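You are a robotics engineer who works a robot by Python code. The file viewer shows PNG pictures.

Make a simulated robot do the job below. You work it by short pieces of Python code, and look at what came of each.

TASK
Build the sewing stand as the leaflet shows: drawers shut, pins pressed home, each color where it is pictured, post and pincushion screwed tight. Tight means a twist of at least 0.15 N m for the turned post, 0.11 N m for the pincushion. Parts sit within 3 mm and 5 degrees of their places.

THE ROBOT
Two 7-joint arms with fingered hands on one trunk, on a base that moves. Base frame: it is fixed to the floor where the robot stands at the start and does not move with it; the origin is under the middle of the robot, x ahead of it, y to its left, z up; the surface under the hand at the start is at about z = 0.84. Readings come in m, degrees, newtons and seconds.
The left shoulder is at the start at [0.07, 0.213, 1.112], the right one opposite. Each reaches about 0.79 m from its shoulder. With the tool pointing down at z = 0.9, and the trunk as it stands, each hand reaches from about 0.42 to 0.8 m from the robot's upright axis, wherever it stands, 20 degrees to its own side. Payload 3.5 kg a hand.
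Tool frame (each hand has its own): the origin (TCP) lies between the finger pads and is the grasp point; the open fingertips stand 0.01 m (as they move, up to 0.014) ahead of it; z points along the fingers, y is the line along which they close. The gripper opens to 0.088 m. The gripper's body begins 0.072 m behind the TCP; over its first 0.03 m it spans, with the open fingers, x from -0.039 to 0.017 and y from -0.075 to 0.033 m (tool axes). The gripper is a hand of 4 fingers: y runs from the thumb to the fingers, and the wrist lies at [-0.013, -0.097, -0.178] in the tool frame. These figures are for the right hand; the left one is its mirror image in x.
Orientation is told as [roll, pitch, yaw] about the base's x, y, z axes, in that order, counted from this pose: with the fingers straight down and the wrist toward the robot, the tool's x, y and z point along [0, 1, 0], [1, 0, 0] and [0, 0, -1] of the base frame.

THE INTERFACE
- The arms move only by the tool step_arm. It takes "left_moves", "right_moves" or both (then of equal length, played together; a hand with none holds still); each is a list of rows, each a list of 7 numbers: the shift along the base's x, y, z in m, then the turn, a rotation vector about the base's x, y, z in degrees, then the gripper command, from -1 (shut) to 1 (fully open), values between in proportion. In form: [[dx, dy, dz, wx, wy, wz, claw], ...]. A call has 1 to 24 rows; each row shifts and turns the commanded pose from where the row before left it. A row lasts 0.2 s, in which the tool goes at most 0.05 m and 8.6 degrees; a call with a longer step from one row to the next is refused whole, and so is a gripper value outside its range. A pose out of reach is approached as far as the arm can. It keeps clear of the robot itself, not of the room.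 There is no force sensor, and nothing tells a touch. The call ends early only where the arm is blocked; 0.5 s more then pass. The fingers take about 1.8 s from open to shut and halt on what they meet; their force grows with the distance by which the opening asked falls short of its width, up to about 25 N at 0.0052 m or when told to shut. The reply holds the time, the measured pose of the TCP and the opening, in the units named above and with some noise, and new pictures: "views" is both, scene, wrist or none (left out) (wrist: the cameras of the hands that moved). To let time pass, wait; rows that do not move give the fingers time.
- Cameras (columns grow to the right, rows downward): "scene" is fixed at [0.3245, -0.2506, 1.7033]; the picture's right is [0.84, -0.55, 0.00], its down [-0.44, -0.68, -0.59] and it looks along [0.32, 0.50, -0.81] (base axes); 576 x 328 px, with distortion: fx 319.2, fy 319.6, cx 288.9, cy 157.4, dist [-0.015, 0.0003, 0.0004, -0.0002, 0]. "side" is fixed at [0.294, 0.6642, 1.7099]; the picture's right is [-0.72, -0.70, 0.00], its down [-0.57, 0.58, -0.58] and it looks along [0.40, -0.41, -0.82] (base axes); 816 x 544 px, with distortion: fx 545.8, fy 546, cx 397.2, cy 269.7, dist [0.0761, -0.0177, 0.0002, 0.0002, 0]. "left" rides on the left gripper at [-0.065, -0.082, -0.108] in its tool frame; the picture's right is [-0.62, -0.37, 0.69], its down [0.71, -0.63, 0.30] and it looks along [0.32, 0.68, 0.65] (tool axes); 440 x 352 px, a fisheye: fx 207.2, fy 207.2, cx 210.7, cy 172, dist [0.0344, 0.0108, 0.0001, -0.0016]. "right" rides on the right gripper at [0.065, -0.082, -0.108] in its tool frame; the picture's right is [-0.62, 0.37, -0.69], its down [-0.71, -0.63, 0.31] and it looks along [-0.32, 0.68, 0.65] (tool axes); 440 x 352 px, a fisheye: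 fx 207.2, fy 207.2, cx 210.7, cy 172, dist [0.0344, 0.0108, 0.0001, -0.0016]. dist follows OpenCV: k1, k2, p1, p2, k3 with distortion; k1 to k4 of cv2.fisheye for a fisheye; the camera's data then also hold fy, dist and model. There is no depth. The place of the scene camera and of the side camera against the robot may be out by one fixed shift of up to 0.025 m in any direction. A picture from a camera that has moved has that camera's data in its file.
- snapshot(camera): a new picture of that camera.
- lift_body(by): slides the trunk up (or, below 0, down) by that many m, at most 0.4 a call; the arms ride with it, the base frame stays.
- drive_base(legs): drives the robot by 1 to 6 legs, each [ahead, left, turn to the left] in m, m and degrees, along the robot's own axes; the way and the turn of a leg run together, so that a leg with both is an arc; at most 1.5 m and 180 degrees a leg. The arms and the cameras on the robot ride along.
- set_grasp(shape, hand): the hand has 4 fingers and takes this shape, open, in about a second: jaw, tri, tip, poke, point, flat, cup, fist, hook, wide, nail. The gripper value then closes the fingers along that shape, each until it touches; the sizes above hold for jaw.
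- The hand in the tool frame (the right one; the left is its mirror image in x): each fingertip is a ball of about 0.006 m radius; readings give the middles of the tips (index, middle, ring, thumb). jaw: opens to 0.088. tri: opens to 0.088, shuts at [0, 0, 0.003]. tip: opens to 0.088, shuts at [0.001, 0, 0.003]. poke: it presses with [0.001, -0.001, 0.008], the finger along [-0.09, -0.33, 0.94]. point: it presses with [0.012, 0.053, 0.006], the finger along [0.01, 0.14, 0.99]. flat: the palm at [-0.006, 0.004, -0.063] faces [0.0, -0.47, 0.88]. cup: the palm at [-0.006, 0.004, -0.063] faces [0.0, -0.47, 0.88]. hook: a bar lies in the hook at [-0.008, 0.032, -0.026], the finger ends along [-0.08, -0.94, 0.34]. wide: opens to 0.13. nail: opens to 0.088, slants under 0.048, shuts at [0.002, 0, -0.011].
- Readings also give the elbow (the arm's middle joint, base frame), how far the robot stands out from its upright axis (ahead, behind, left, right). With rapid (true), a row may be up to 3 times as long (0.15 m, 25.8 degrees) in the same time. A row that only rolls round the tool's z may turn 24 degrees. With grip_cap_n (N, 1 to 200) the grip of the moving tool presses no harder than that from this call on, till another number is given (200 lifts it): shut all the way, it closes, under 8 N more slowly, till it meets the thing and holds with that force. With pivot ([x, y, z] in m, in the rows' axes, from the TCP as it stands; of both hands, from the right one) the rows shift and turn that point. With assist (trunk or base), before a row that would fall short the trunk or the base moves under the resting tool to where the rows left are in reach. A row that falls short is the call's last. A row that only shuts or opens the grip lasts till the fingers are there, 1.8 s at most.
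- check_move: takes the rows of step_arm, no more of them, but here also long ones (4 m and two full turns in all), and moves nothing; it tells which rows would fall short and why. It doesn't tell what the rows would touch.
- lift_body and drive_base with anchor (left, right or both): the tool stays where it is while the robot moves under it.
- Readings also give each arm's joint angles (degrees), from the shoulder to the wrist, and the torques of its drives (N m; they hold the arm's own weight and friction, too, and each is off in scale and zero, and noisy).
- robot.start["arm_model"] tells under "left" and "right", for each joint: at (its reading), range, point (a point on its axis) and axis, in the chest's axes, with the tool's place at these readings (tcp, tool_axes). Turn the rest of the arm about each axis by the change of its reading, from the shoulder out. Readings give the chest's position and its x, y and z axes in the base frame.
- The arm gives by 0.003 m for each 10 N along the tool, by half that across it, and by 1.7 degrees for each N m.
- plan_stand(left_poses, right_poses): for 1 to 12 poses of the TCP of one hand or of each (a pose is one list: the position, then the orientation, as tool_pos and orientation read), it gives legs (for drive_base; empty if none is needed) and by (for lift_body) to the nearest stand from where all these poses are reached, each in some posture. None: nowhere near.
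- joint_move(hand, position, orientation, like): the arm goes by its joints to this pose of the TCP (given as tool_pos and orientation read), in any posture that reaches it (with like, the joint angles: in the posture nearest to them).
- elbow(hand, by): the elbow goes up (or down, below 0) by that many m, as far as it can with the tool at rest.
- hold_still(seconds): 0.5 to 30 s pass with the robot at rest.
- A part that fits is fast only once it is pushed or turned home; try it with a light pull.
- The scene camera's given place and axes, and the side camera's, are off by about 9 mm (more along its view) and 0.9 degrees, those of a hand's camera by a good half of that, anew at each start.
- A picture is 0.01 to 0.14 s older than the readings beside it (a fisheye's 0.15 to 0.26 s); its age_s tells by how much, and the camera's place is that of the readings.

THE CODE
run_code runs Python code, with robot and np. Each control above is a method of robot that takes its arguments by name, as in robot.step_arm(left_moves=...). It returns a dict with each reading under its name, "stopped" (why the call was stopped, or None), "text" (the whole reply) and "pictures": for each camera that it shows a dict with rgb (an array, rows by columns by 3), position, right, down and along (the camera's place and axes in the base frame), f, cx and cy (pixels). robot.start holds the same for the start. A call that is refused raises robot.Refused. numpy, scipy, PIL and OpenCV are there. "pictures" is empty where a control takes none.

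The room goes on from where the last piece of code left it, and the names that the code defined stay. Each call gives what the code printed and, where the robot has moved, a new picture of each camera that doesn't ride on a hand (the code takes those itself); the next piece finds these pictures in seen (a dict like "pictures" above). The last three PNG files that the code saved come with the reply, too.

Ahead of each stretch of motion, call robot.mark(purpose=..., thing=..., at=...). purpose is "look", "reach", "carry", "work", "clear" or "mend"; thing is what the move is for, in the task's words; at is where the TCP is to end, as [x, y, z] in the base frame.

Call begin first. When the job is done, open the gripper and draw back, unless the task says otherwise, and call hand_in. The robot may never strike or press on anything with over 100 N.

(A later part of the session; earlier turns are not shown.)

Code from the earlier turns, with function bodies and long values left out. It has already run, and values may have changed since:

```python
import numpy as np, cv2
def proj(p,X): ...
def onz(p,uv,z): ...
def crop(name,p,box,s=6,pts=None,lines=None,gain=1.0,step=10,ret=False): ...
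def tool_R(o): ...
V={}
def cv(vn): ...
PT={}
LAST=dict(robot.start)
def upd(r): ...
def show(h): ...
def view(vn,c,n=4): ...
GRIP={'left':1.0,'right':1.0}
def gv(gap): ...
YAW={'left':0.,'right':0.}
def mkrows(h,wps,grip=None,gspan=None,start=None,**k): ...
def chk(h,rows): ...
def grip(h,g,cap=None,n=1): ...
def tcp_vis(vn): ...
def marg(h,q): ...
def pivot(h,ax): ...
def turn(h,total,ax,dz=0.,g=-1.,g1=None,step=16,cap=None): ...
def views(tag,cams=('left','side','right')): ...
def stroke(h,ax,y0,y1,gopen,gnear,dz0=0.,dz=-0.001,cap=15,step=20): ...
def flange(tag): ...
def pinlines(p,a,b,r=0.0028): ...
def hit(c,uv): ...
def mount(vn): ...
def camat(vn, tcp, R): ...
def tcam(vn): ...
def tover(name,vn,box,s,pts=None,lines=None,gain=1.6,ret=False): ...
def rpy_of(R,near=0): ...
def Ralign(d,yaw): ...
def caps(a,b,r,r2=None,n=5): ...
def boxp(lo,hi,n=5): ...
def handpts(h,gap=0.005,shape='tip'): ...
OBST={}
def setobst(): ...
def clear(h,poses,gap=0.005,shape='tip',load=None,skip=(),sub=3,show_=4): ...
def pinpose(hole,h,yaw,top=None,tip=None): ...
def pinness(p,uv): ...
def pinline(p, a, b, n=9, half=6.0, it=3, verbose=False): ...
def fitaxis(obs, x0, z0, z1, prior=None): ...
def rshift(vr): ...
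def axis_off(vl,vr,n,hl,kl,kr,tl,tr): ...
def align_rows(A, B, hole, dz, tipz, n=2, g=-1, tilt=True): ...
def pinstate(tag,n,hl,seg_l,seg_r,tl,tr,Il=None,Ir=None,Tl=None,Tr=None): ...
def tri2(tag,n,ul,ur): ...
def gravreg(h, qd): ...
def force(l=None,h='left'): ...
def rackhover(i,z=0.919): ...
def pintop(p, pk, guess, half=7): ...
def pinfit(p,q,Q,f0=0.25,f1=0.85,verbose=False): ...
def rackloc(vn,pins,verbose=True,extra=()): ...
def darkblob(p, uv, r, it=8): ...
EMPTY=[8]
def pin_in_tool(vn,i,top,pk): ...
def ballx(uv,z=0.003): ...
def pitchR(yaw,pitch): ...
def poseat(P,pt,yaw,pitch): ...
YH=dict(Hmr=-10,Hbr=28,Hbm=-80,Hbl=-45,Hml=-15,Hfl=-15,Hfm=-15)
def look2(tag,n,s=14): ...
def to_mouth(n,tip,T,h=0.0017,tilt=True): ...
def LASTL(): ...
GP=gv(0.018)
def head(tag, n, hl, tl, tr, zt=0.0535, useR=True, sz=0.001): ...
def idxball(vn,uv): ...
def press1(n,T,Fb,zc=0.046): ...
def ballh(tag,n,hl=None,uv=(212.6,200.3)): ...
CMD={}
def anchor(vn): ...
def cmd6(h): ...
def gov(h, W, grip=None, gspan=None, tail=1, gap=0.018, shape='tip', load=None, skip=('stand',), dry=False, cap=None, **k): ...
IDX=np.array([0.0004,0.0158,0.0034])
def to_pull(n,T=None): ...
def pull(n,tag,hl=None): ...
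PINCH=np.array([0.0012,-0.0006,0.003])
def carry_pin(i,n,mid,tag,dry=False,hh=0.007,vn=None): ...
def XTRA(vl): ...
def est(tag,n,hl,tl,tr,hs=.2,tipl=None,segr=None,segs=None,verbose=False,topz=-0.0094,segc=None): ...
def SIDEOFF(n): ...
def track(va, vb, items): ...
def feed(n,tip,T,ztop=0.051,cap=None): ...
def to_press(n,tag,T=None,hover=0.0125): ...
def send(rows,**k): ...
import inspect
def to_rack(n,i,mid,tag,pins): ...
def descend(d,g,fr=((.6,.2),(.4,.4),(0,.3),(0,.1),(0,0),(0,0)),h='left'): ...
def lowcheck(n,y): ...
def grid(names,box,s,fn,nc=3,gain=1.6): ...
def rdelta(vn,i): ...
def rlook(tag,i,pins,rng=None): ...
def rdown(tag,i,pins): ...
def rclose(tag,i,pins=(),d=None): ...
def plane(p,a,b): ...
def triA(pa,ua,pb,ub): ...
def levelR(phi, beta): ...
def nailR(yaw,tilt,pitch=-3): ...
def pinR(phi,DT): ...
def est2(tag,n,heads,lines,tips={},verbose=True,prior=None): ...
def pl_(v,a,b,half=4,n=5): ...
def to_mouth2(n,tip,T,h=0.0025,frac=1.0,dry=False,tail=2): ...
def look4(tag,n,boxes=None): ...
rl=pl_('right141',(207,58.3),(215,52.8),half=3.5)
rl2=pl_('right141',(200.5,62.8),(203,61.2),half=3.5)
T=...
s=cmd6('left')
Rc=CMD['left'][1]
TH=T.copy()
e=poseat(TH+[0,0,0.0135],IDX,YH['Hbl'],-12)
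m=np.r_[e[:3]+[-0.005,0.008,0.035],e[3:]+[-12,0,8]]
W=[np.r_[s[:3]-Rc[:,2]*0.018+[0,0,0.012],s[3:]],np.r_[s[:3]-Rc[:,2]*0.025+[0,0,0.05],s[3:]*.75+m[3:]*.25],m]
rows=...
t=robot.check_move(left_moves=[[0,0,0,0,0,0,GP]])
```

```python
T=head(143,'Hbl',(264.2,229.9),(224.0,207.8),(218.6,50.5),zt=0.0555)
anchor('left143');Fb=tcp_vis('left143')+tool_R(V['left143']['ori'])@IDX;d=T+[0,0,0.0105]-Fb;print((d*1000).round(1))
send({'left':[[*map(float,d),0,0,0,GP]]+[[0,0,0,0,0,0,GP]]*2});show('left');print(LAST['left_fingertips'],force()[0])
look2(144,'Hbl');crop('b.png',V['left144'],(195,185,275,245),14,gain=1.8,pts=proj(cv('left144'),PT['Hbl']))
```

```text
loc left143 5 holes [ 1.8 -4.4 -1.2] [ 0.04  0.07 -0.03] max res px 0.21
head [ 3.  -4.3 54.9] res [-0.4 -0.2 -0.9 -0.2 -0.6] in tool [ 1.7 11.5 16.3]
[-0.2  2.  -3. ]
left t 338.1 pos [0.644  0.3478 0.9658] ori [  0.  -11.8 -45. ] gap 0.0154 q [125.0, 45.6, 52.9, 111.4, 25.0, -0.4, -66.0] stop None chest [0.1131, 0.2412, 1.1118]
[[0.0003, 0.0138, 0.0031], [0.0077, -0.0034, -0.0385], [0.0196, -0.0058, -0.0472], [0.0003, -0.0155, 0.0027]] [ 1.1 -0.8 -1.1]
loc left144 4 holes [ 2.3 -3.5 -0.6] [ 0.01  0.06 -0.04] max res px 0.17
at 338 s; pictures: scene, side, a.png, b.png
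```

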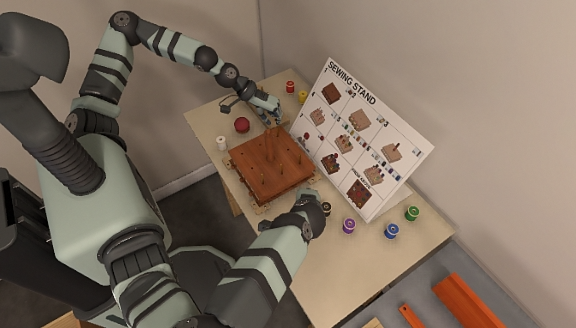

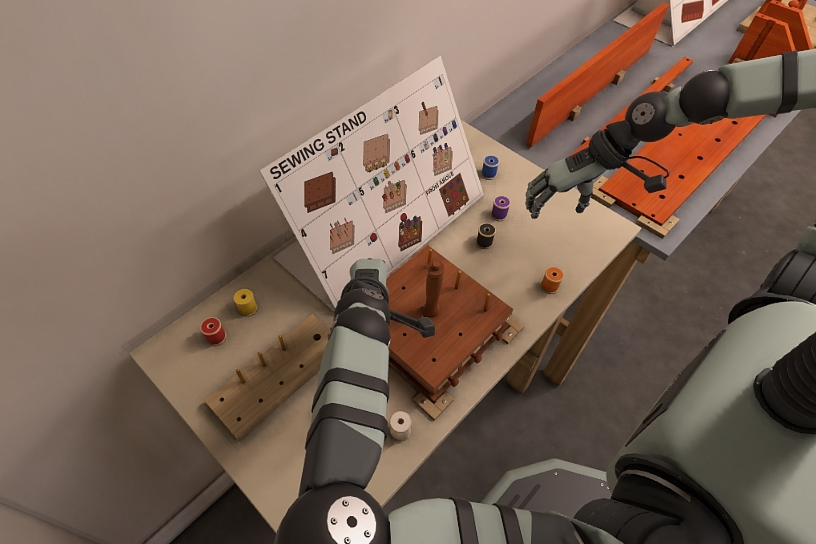

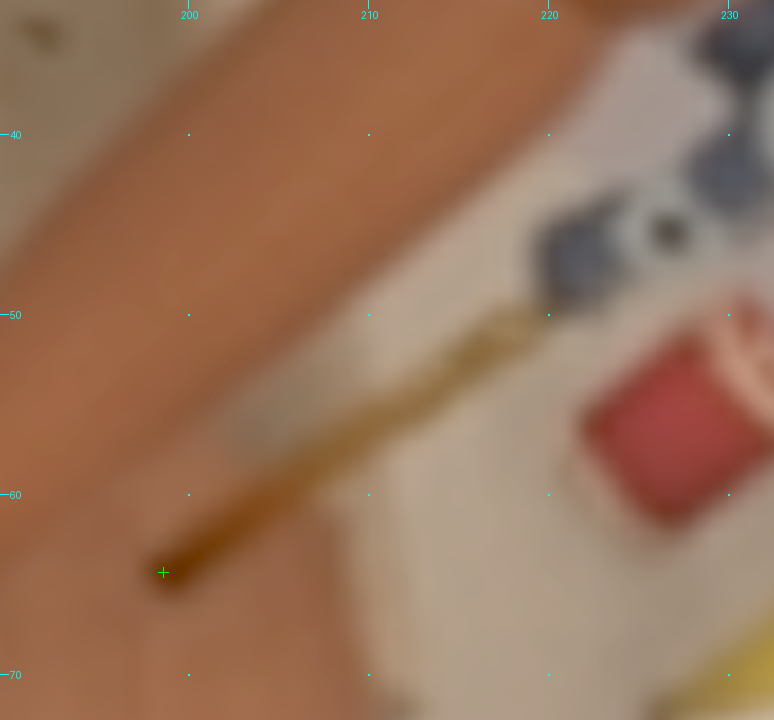

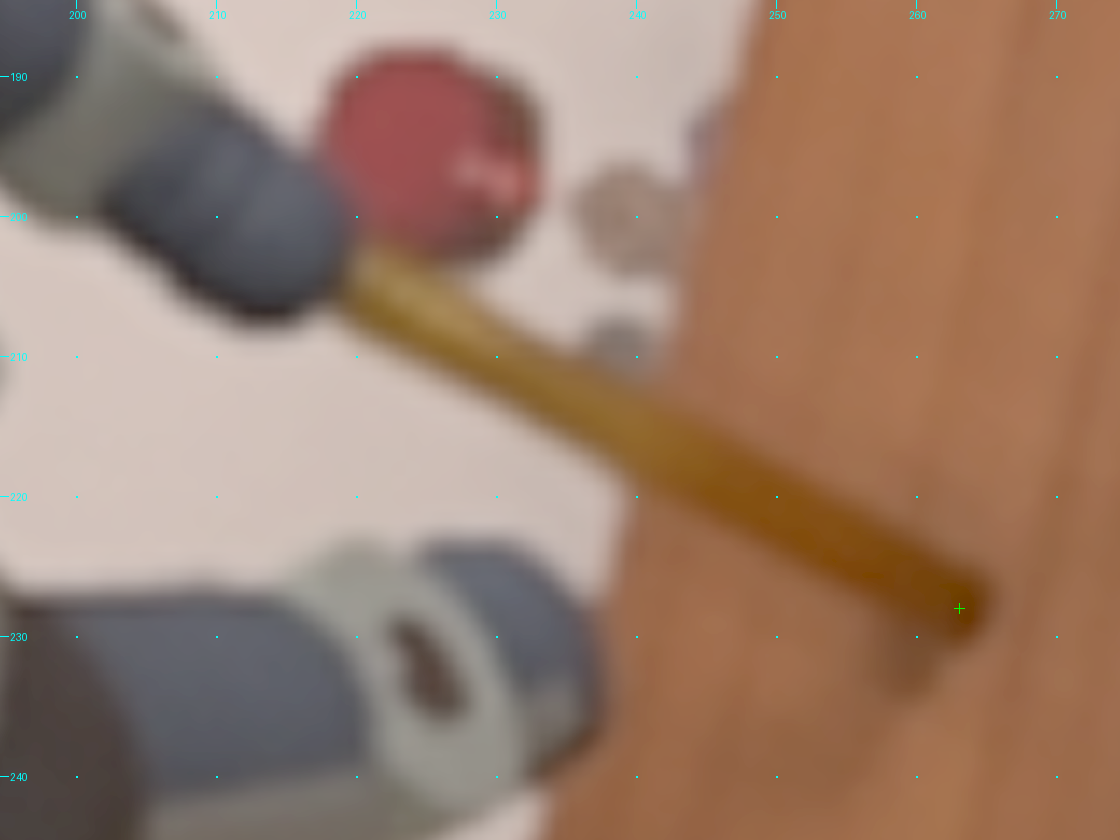

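```python
T=head(144,'Hbl',(263.0,228.0),(221.3,205.0),(218.6,50.5),zt=0.0552);anchor('left144')
Fb=idxball('left144',(213.0,201.2));print(((Fb-PT['Hbl'])*1000).round(1))
lat=(T-Fb)[:2];gap=Fb[2]-T[2]-0.0085;back=(PT['Hbl']-T)[:2]
robot.mark(purpose='work',thing='pin (press home)',at=[round(float(v),3) for v in PT['Hbl']+[0,0,0.055]])
rows=[[*lat,-gap*.6],[0,0,-gap*.4-0.001],[*(back*.5),-0.001],[*(back*.5),-0.001],[0,0,-0.001],[0,0,0],[0,0,0]]
send({'left':[[float(v) for v in r]+[0,0,0,GP] for r in rows]},grip_cap_n=25);show('left');print(LAST['left_fingertips'],force()[0])
look2(145,'Hbl');crop('b.png',V['left145'],(195,185,275,245),14,gain=1.8,pts=proj(cv('left145'),PT['Hbl']))
```

```text
loc left144 5 holes [ 2.3 -3.5 -0.5] [ 0.01  0.06 -0.04] max res px 0.17
head [ 3.7 -4.4 55.3] res [ 0.2  0.1  0.6 -0.1  0.1] in tool [ 1.1 14.  14. ]
[ 2.2 -3.7 65.8]
left t 339.6 pos [0.6417 0.3534 0.9636] ori [  0.1 -12.3 -44.9] gap 0.0159 q [124.9, 46.8, 52.3, 111.9, 24.3, -0.1, -67.0] stop None chest [0.1126, 0.241, 1.1119]
[[0.0004, 0.0151, 0.0031], [0.0077, -0.0034, -0.0385], [0.0196, -0.0058, -0.0472], [0.0003, -0.0155, 0.0027]] [ 1.1 -0.8  3.6]
loc left145 4 holes [ 2.4 -3.  -1.5] [ 0.03  0.06 -0.02] max res px 0.21
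at 340 s; pictures: scene, side, a.png, b.png
```

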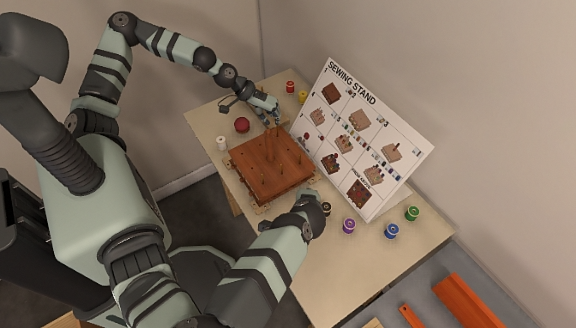

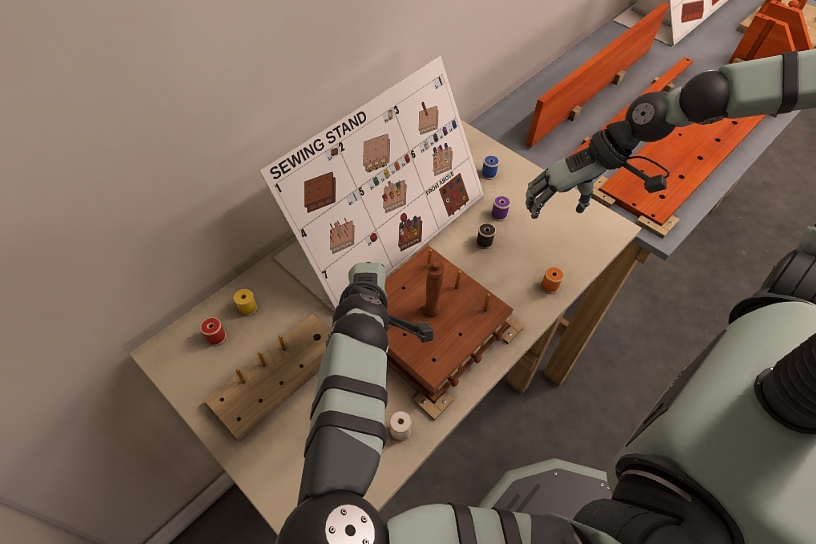

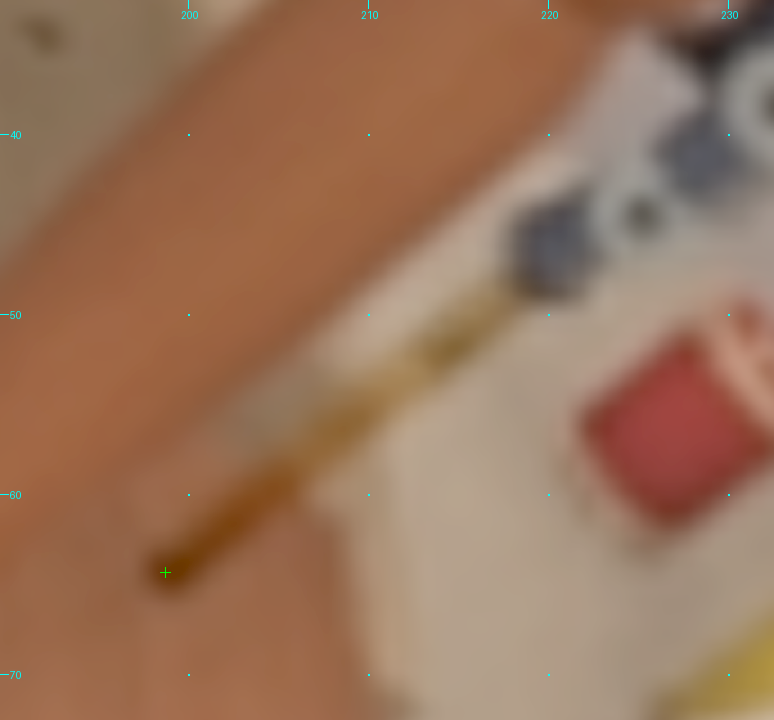

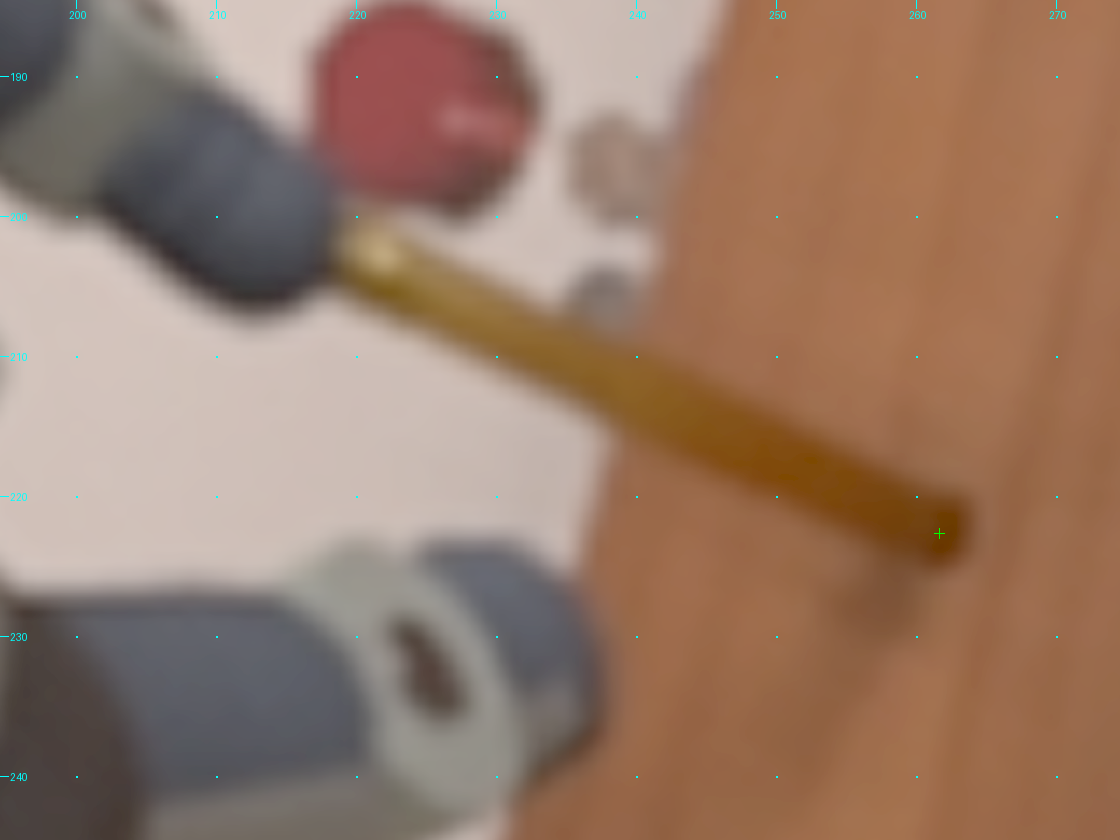

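```python
T=head(145,'Hbl',(261.5,222.6),(220.5,202.8),(217.2,49.2),zt=0.0545);Fb=idxball('left145',(212.4,200.3));print(((Fb-PT['Hbl'])*1000).round(1))
def press2(n,Fb,F0,comp=0.002,zc=0.0415):
    tot=Fb[2]-F0/2200-PT[n][2]-zc;ty=CMD['left'][1][:2,1];lat=(PT[n]-Fb)[:2]-ty*comp
    rows=[[*(lat*f),-tot*f] for f in(.2,.27,.28,.25,0,0)]
    send({'left':[[float(v) for v in r]+[0,0,0,GP] for r in rows]},grip_cap_n=25);show('left');print((lat*1000).round(1),tot.round(4),LAST['left_fingertips'],force()[0])
press2('Hbl',Fb,3.6)
look2(146,'Hbl');crop('b.png',V['left146'],(195,185,275,245),14,gain=1.8,pts=proj(cv('left146'),PT['Hbl']))
b=ballh(146,'Hbl',None,(211.5,198.5))
```

```text
loc left145 5 holes [ 2.4 -3.  -1.4] [ 0.03  0.06 -0.03] max res px 0.21
head [ 1.6 -0.7 54.5] res [ 0.5  0.2  1.4 -0.2 -0. ] in tool [-0.5 14.8 12.7]
[ 1.6  0.8 63.8]
left t 340.9 pos [0.6417 0.3514 0.9522] ori [  0.3 -13.4 -45.1] gap 0.0187 q [122.3, 47.8, 52.7, 112.5, 22.6, 2.2, -69.0] stop None chest [0.1104, 0.2409, 1.1136]
[-3.   0.6] 0.0207 [[0.0004, 0.0151, 0.0031], [0.0077, -0.0034, -0.0385], [0.0196, -0.0058, -0.0472], [-0.0007, -0.0161, 0.0025]] [ 1.2 -0.4 19.7]
loc left146 4 holes [ 0.6 -2.6 -0.4] [ 0.01  0.08 -0.03] max res px 0.18
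fingertip [ 2.  -1.4 53.3]
at 341 s; pictures: scene, side, a.png, b.png
```

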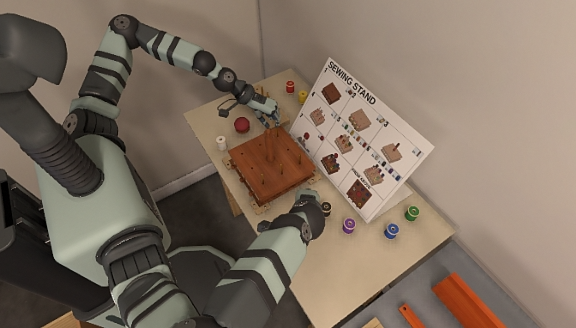

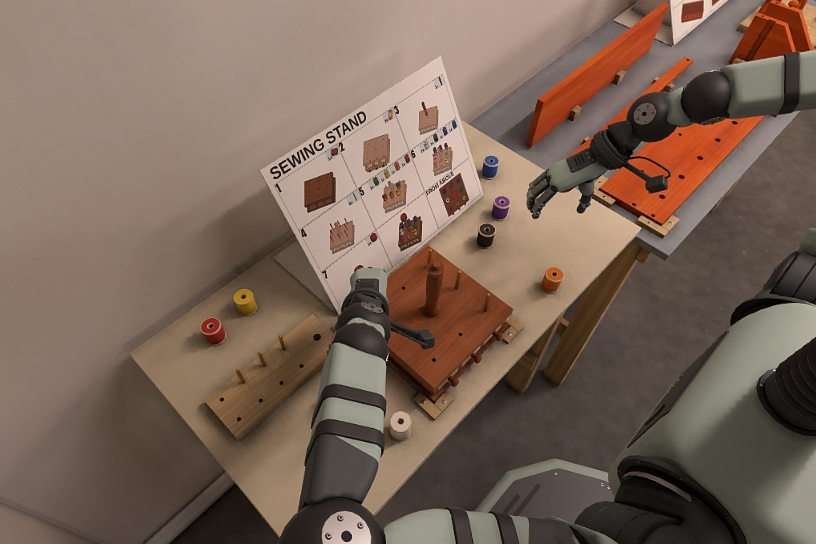

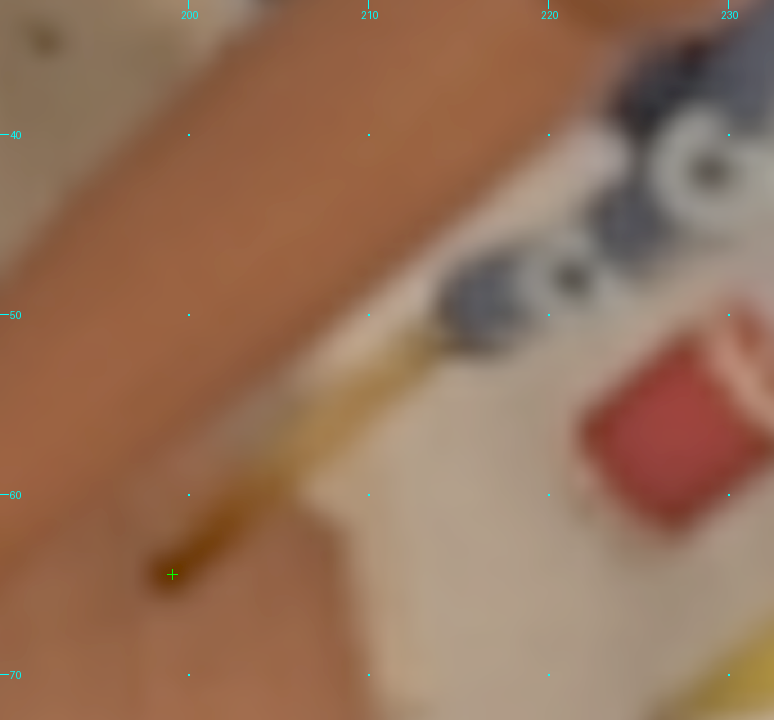

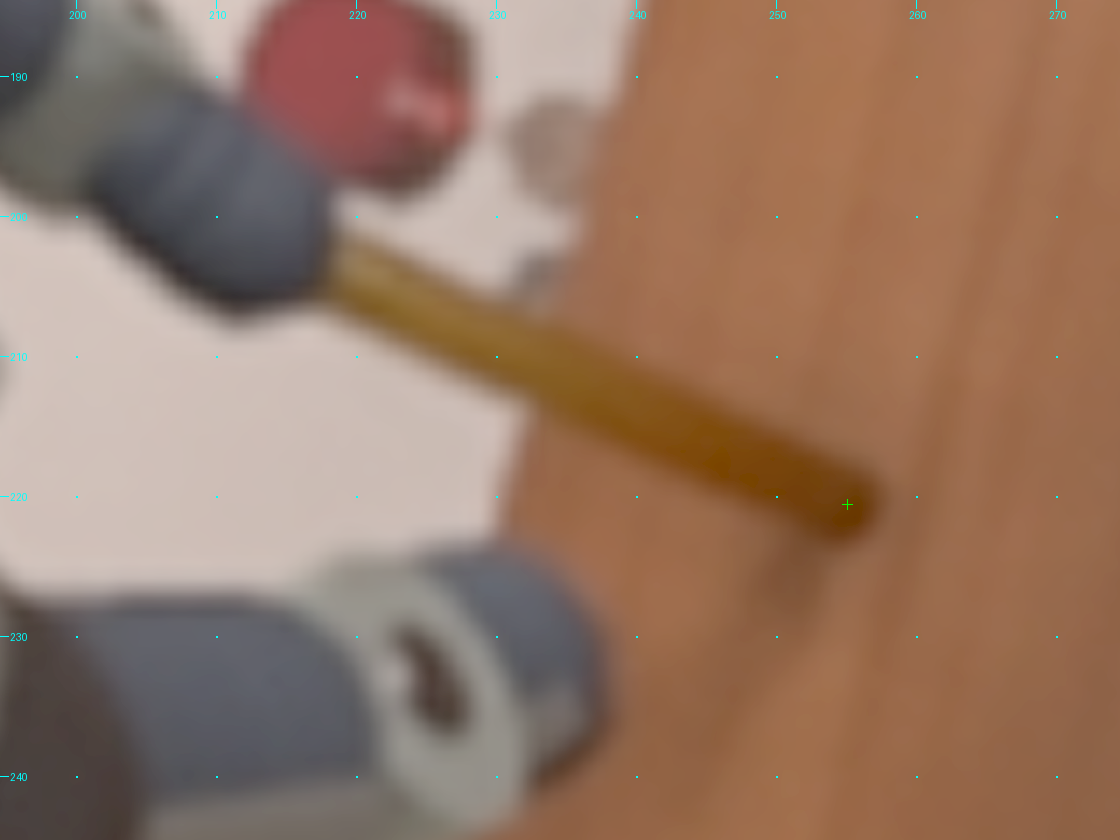

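```python
src=inspect.getsource(to_pull).replace(",grip=gv(0.015),gspan=(1.5,2.5))",",tail=0)");exec(src)
to_pull('Hbl',PT['Hbl']+np.array([0.0003,0,0.047]))
pull('Hbl',147)
```

```text
clear [('post', 58, 0.0, [-0.02, 0.033, -0.072]), ('stud', 65, 0.0, [-0.02, 0.033, -0.072]), ('leaflet', 77, 7.0, [0.033, 0.037, -0.01]), ('cushion', 90, 0.0, [0.0, -0.027, -0.014])]
left t 342.7 pos [0.6526 0.3419 0.9404] ori [ -0.2  -4.5 -44.9] gap 0.0173 q [122.7, 38.2, 52.5, 104.7, 28.7, -4.4, -64.0] stop None chest [0.1129, 0.2404, 1.1118]
left t 344.2 pos [0.6523 0.3423 0.9406] ori [ -0.2  -4.5 -44.9] gap 0.0015 q [122.7, 38.3, 52.5, 104.8, 28.7, -4.4, -64.1] stop None chest [0.1129, 0.2405, 1.1118]
   tips [[-0.0004, 0.0063, 0.0038], [0.007, -0.0033, -0.0427], [0.02, -0.0065, -0.0499], [0.0001, -0.0069, 0.0023]]
pull [ 0.6 -0.6 -3.1] [[-0.0004, 0.0063, 0.0038], [0.0066, -0.0035, -0.0447], [0.02, -0.0065, -0.0499], [-0.0002, -0.0067, 0.0027]]
at 345 s; pictures: scene, side, b.png, a.png
```

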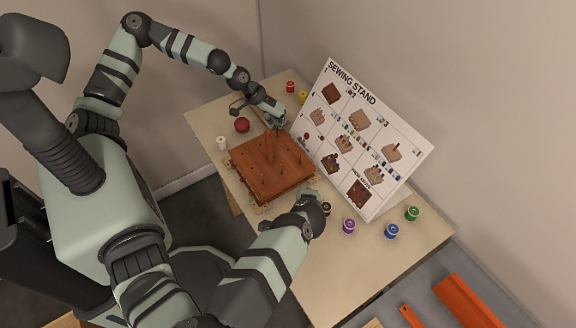

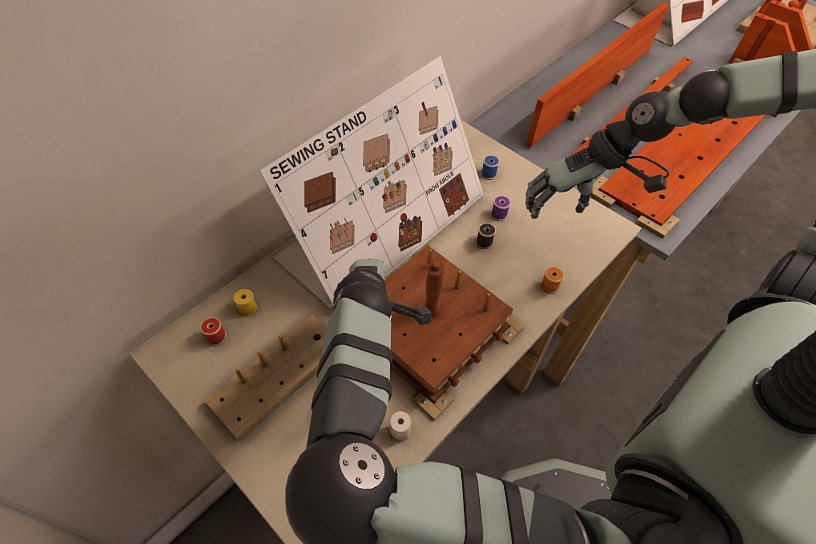

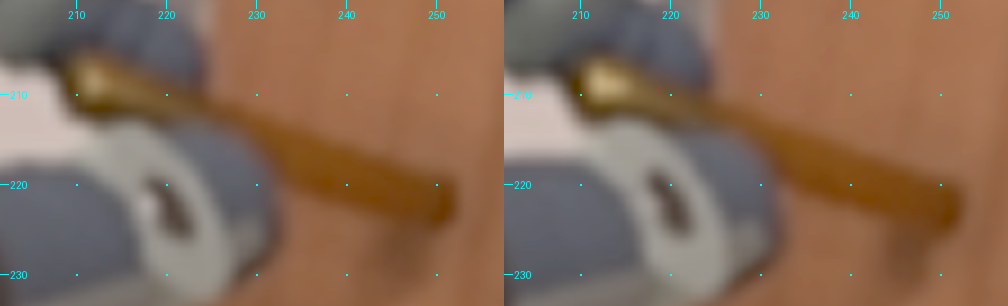

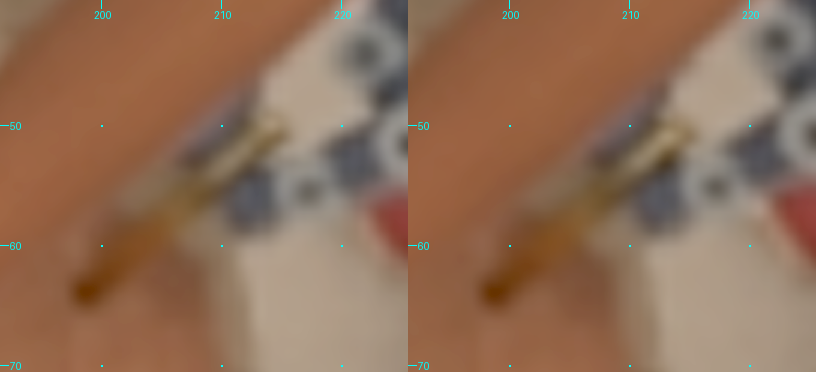

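```python
def rdown(tag,i,pins):
    d=rdelta('left%d'%tag,i);print((d*1000).round(1));anchor('left%d'%tag)
    descend(d,GRIP['left']);rlook(tag+1,i,pins);print((rdelta('left%d'%(tag+1),i)*1000).round(1))
def rclose(tag,i,pins=(),d=None):
    d=rdelta('left%d'%tag,i) if d is None else np.array(d);anchor('left%d'%tag)
    if np.abs(d[:2]).max()>0.0006: send({'left':[[float(d[0]),float(d[1]),float(d[2]),0,0,0,GRIP['left']]]})
    grip('left',-1,cap=4)
    views(tag+1,('left',));rackloc('left%d'%(tag+1),list(pins));rdelta('left%d'%(tag+1),i)
    grid(['left119','left%d'%(tag+1),'left95','left110'],(198,196,250,232),13,'a.png',nc=2)
if 1 not in EMPTY: EMPTY.append(1)
print(EMPTY)
to_rack('Hbl',4,[(0.67,0.39,0.995,.45)],149,[2,3]);rdelta('left149',4)
lowcheck('Hbm',-70);lowcheck('Hbm',-55)
```

```text
[8, 7, 6, 5, 1]
clear [('Q3', 21, 10.0, [0.033, -0.001, -0.01]), ('Q2', 52, 10.0, [0.033, -0.001, -0.01]), ('post', 60, 0.0, [-0.02, 0.009, -0.081]), ('stud', 67, 0.0, [-0.02, 0.009, -0.091])]
left t 348.8 pos [0.7285 0.4925 0.9189] ori [ 0.1 -4.4 -0.3] gap 0.0158 q [120.5, 40.3, 47.7, 92.6, 40.7, 10.4, -39.3] stop None chest [0.1131, 0.2407, 1.1141]
rackloc [ 0.5 -0.9 -2.9] [-0.07  0.   -0.1 ] sd [0.31 0.28 0.3 ] {'q8': [-0.1, -0.1], 'q7': [0.0, -0.1], 'q6': [0.1, 0.0], 'q5': [0.2, 0.4], 'q1': [-0.0, -0.1], 'big': [0.1, 0.1], 'Q2': [-0.2, -0.2], 'Q3': [-2.9, -6.4]} vis [0.7279 0.4912 0.9207] read [0.7285 0.4925 0.9189]
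pin in tool [-2.03 -2.23 26.63]
clear [('Pbl', 16, 2.0, [0.0, -0.028, -0.022]), ('post', 28, 2.0, [-0.02, 0.009, -0.072]), ('Pbr', 28, 0.0, [0.0, 0.031, -0.016]), ('stud', 36, 1.3, [-0.02, 0.009, -0.072])]
clear [('post', 20, 0.7, [-0.02, -0.015, -0.072]), ('Pbl', 22, 2.0, [0.033, -0.012, -0.01]), ('stud', 28, 0.7, [-0.02, -0.015, -0.072]), ('Pbr', 34, 0.0, [0.0, 0.031, -0.016])]
at 349 s; pictures: scene, side, a.png
```

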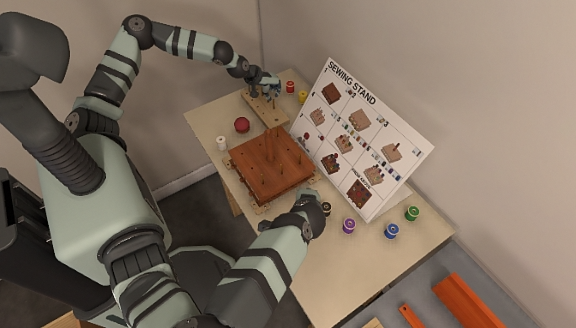

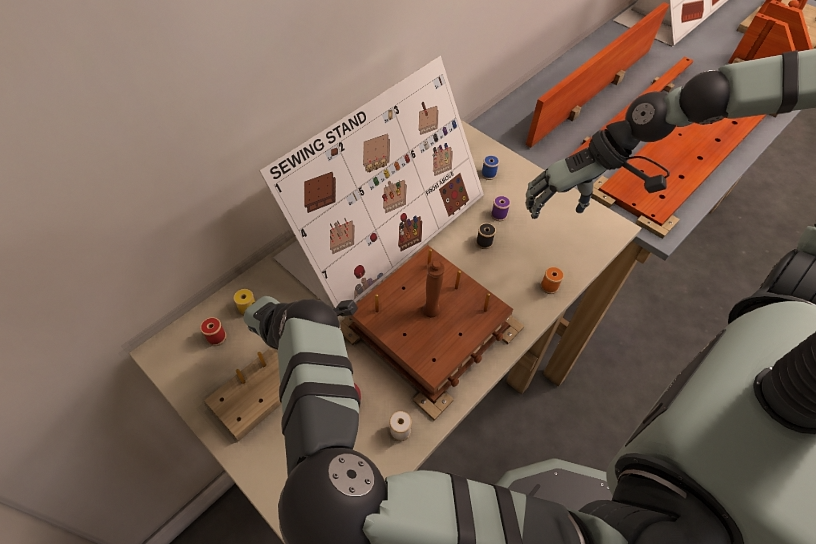

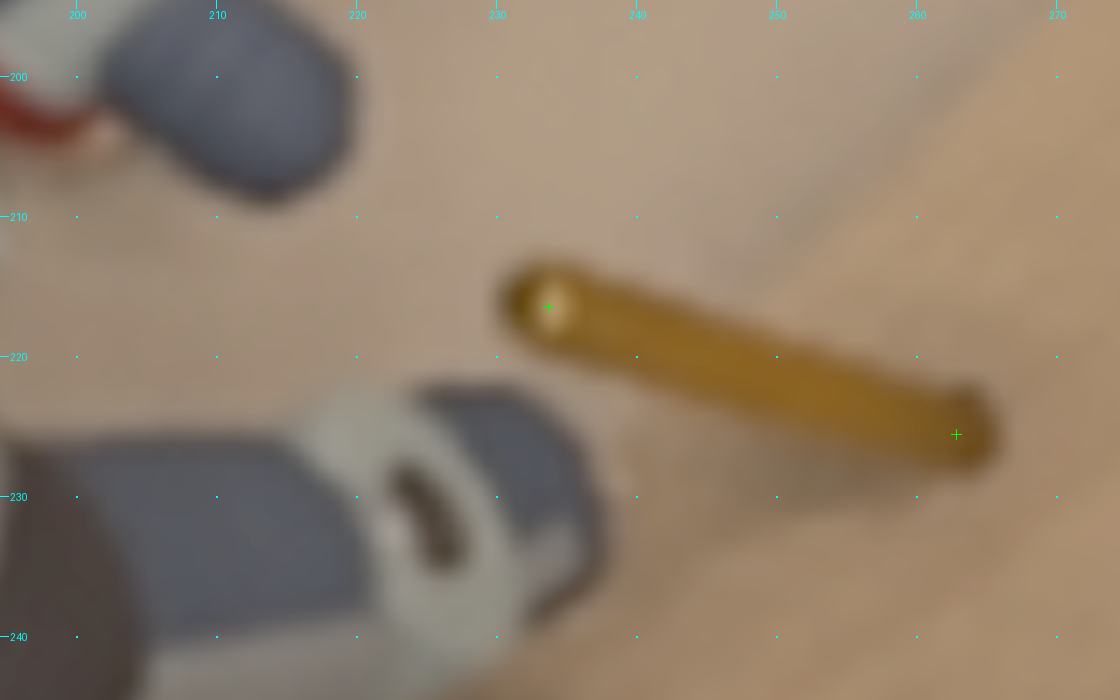

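```python
PINCH[:]=[0.0007,-0.0002,0.003]
rackloc('left149',[4]);rdown(149,4,[])
p=cv('left150');pk,top,con=pinfit(p,PT['q4'],PT['Q4'],0.25,0.85);print(top,proj(p,PT['Q4']))
```

```text
rackloc [ 0.5 -0.8 -2.9] [-0.06 -0.   -0.12] sd [0.31 0.27 0.3 ] {'q8': [-0.1, -0.1], 'q7': [0.0, -0.1], 'q6': [0.0, -0.0], 'q5': [0.1, 0.4], 'q1': [-0.0, -0.1], 'big': [0.1, 0.1], 'Q4': [-1.1, -0.3]} vis [0.7278 0.4912 0.9207] read [0.7285 0.4925 0.9189]
pin in tool [-2.07 -2.2  26.63]
[ -0.2  -2.7 -23.7]
left t 350.1 pos [0.7309 0.4912 0.8954] ori [ 0.  -4.5 -0.3] gap 0.0158 q [117.7, 39.7, 46.8, 92.4, 38.0, 12.6, -39.4] stop None chest [0.1133, 0.2408, 1.1141]
rackloc [ 1.5 -1.3 -3.8] [-0.05 -0.   -0.08] sd [0.26 0.24 0.28] {'q8': [-0.1, -0.1], 'q7': [-0.1, -0.0], 'q6': [-0.1, -0.1], 'q5': [0.2, 0.3], 'q1': [-0.0, 0.0], 'big': [0.2, 0.0]} vis [0.7278 0.4874 0.8968] read [0.7309 0.4912 0.8954]
pin in tool [ 1.76 -0.37  2.82]
[-0.2  1.1  0.2]
[209.7879 213.258 ] [[208.8856 212.9477]]
at 350 s; pictures: scene, side, a.png
```

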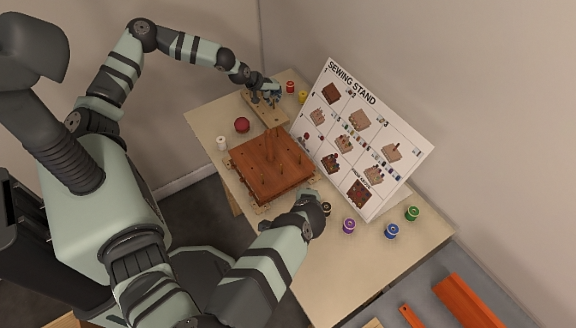

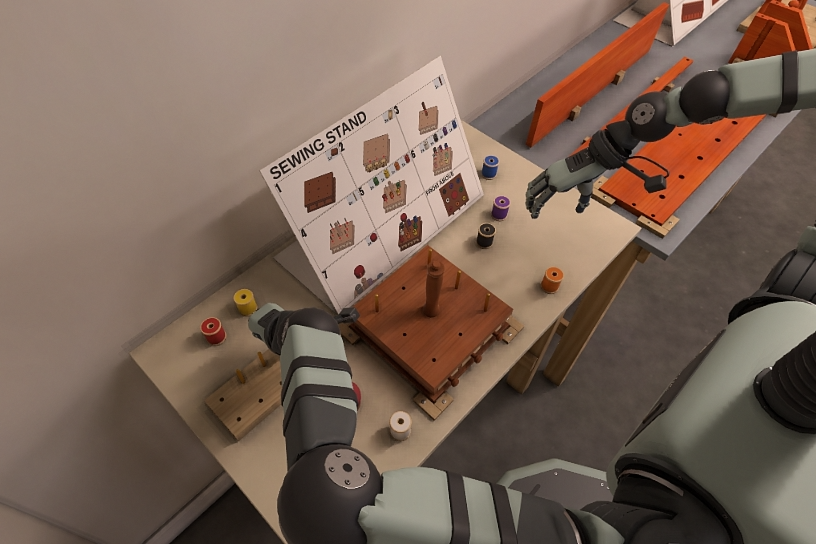

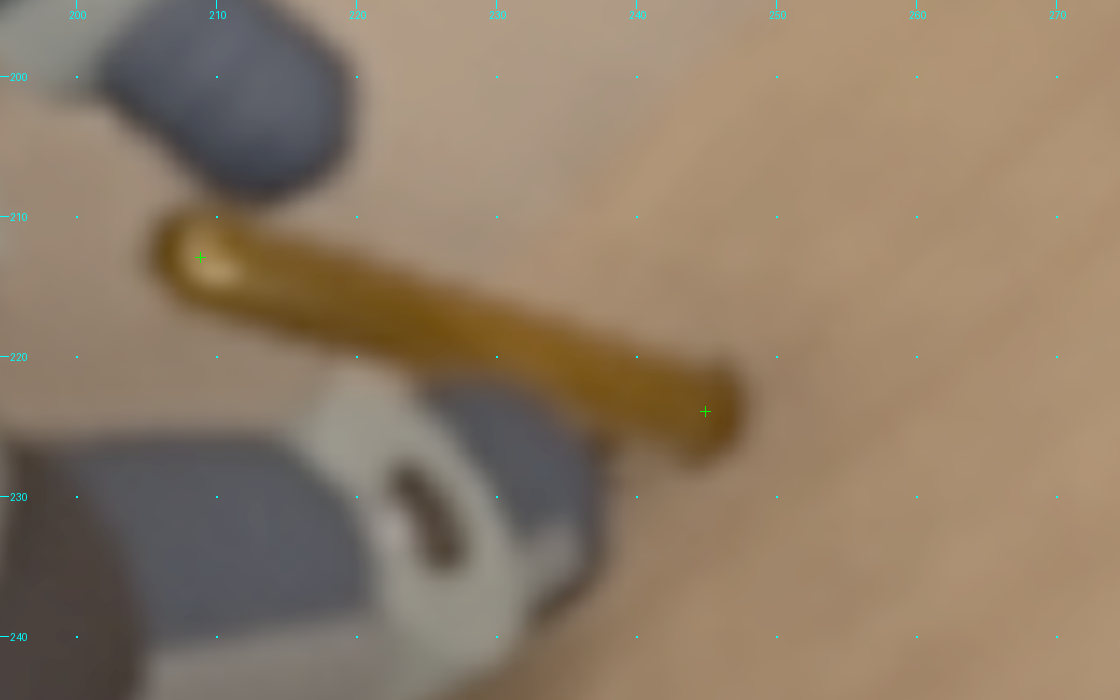

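```python
rclose(150,4,[],d=(-0.0002,0.0008,0.0))
```

```text
left t 351.5 pos [0.7308 0.4912 0.8957] ori [ 0.  -4.4 -0.3] gap 0.0 q [117.7, 39.8, 46.8, 92.4, 38.0, 12.5, -39.3] stop None chest [0.1132, 0.2408, 1.1141]
   tips [[-0.0003, 0.0036, 0.0037], [0.0077, -0.0031, -0.041], [0.0212, -0.0052, -0.048], [-0.0005, -0.009, 0.0034]]
rackloc [ 1.4 -1.3 -4.2] [-0.03 -0.02 -0.05] sd [0.26 0.23 0.27] {'q8': [-0.0, -0.1], 'q7': [-0.1, -0.1], 'q6': [-0.0, 0.0], 'q5': [0.2, 0.3], 'q1': [-0.1, -0.1], 'big': [0.1, 0.0]} vis [0.7274 0.4873 0.8972] read [0.7308 0.4912 0.8957]
pin in tool [1.88 0.   3.25]
at 352 s; pictures: scene, side, a.png
```

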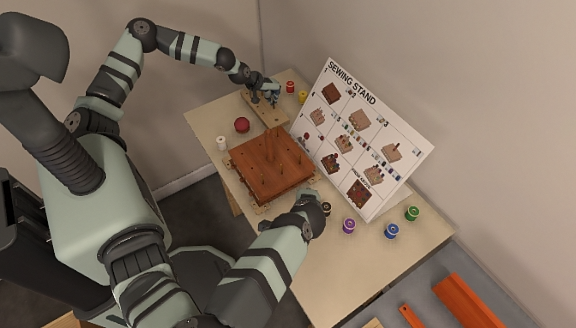

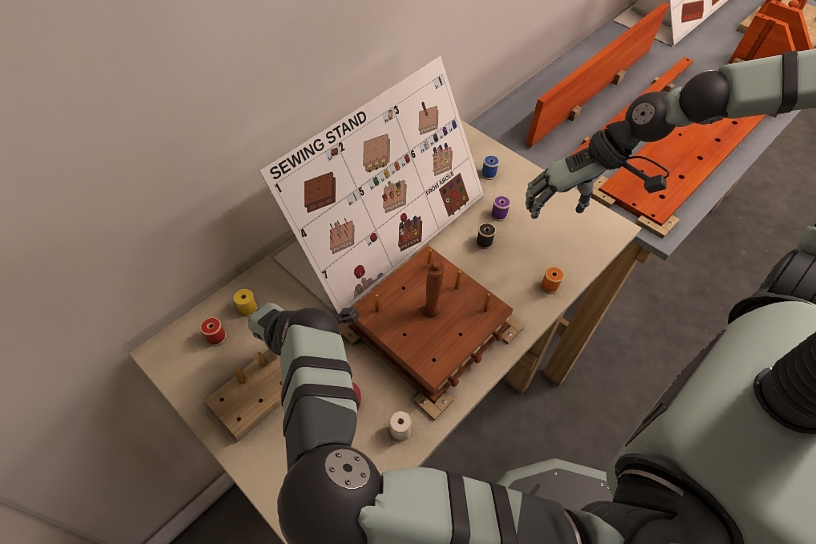

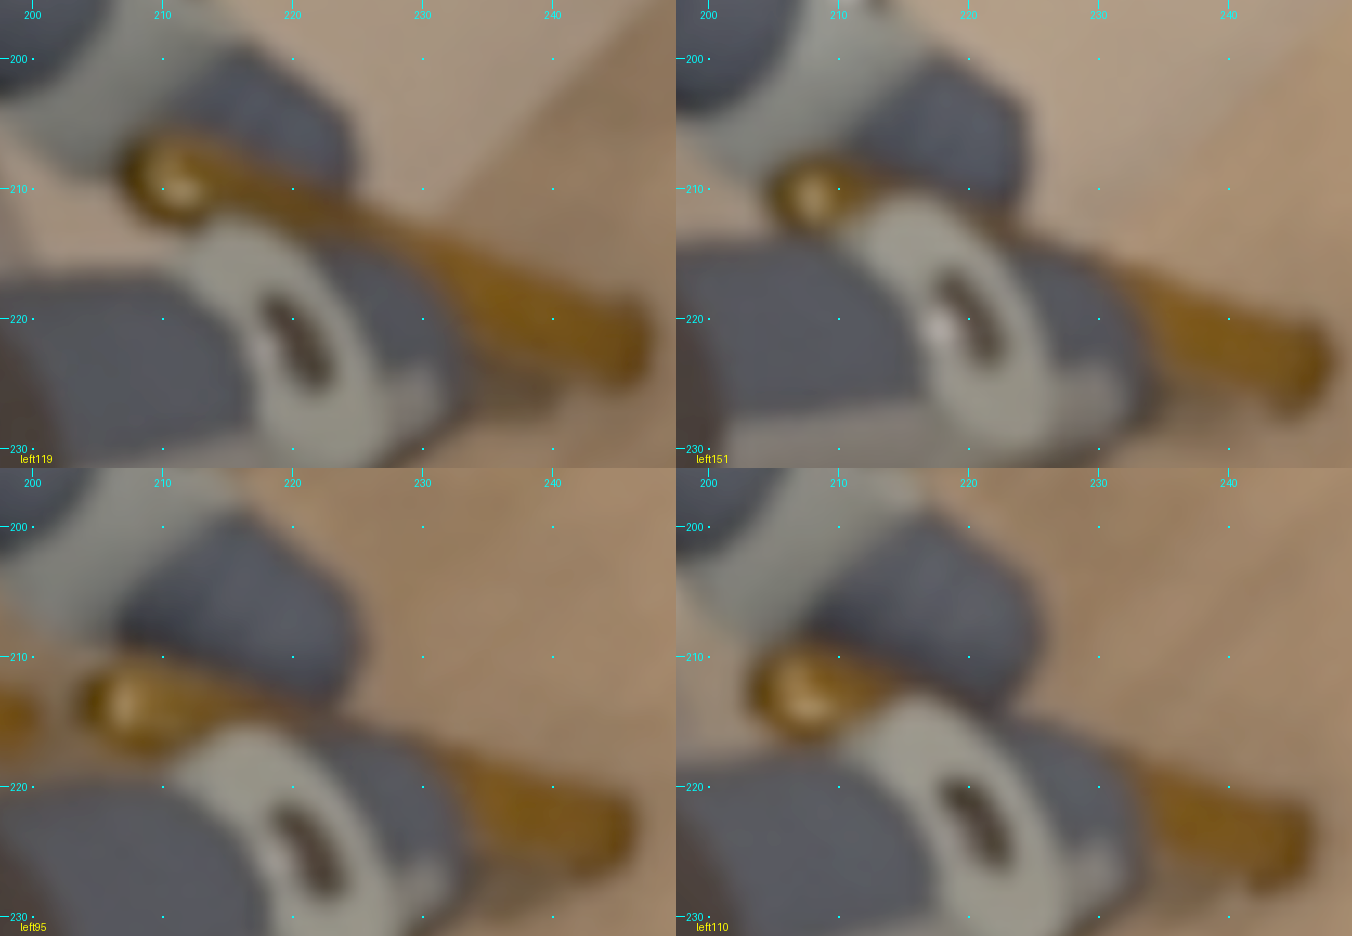

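```python
robot.mark(purpose='mend',thing='pin (grip anew, centred)',at=[0.728,0.489,0.897])
g=gv(0.013)
send({'left':[[0,0,0,0,0,0,g],[0,0.0014,0,0,0,0,g],[0,0,0,0,0,0,g],[0,0,0,0,0,0,g]]});show('left');print(LAST['left_fingertips'])
rlook(152,4,[]);rdelta('left152',4)
p=cv('left152');pk,top,con=pinfit(p,PT['q4'],PT['Q4'],0.25,0.85);print(top,proj(p,PT['Q4']),((onz(p,top,0.9051)-PT['Q4'])*1000).round(1))
```

```text
left t 353.5 pos [0.7307 0.4925 0.8956] ori [ 0.  -4.5 -0.3] gap 0.0115 q [117.8, 40.0, 46.7, 92.4, 37.9, 12.4, -39.6] stop None chest [0.1133, 0.2409, 1.1141]
[[0.0004, 0.0129, 0.004], [0.0078, -0.0027, -0.0397], [0.0211, -0.0055, -0.0465], [0.001, -0.0131, 0.0038]]
rackloc [ 2.3 -1.1 -4.1] [-0.07 -0.02 -0.09] sd [0.27 0.24 0.27] {'q8': [-0.1, -0.1], 'q7': [-0.0, -0.0], 'q6': [-0.0, 0.0], 'q5': [0.1, 0.3], 'q1': [-0.1, -0.1], 'big': [0.1, 0.0]} vis [0.7274 0.4895 0.897 ] read [0.7307 0.4925 0.8956]
pin in tool [-0.3   0.03  3.02]
[210.9627 210.5269] [[210.4532 210.8822]] [-0.1 -0.5  0. ]
at 354 s; pictures: scene, side, a.png
```

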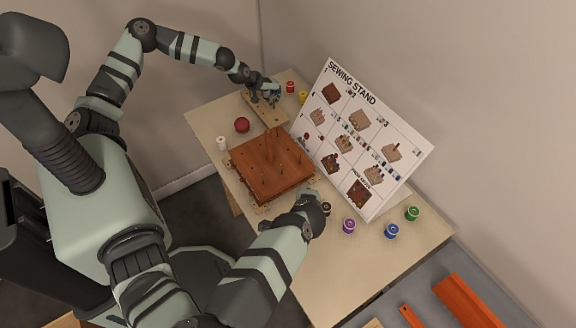

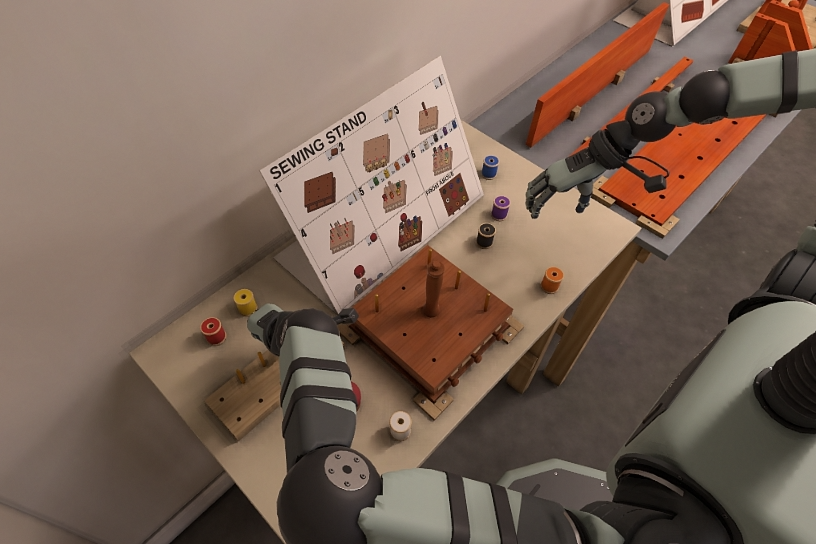

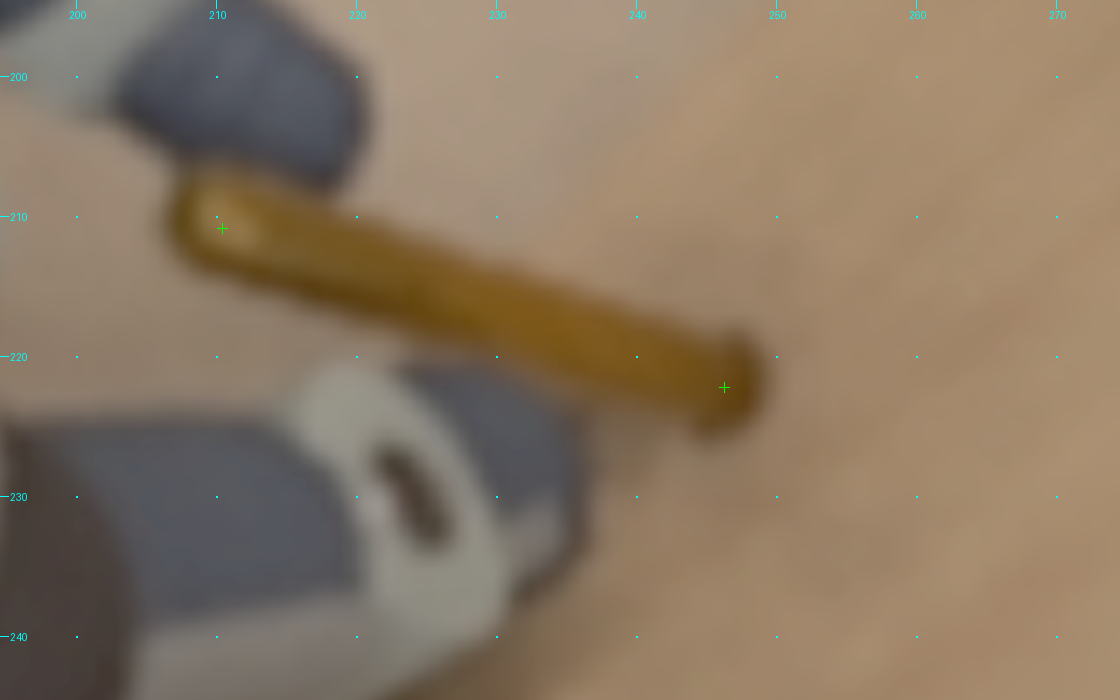

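```python
send({'left':[[0,-0.0012,0,0,0,0,g],[0,0,0,0,0,0,g],[0,0,0,0,0,0,g]]});show('left')
rlook(153,4,[]);d=rdelta('left153',4)
p=cv('left153');pk,top,con=pinfit(p,PT['q4'],PT['Q4'],0.25,0.85);print(top,proj(p,PT['Q4']),((onz(p,top,0.9051)-PT['Q4'])*1000).round(1),d)
if abs(d[1]-0.0003)<0.0006:
    anchor('left153');send({'left':[[0,0,0,0,0,0,-1],[0,0,0,0,0,0,-1]]},grip_cap_n=3);show('left');print(LAST['left_fingertips'])
    views(154,('left',));rackloc('left154',[]);rdelta('left154',4)
    grid(['left119','left154','left95','left110'],(198,196,250,232),13,'a.png',nc=2)
```

```text
left t 354.2 pos [0.7307 0.4924 0.8957] ori [ 0.  -4.5 -0.3] gap 0.0115 q [117.8, 40.0, 46.7, 92.4, 37.9, 12.4, -39.6] stop None chest [0.1133, 0.2408, 1.1141]
rackloc [ 2.2 -1.1 -4. ] [-0.08 -0.02 -0.1 ] sd [0.27 0.25 0.28] {'q8': [-0.1, -0.2], 'q7': [-0.1, -0.1], 'q6': [0.0, 0.1], 'q5': [0.2, 0.3], 'q1': [-0.1, -0.1], 'big': [0.1, 0.1]} vis [0.7275 0.4894 0.8971] read [0.7307 0.4924 0.8957]
pin in tool [-0.23 -0.07  3.13]
[211.0555 210.6955] [[210.5521 211.0455]] [-0.1 -0.5  0. ] [ 0.0001 -0.0009 -0.0001]
at 354 s; pictures: scene, side, a.png
```

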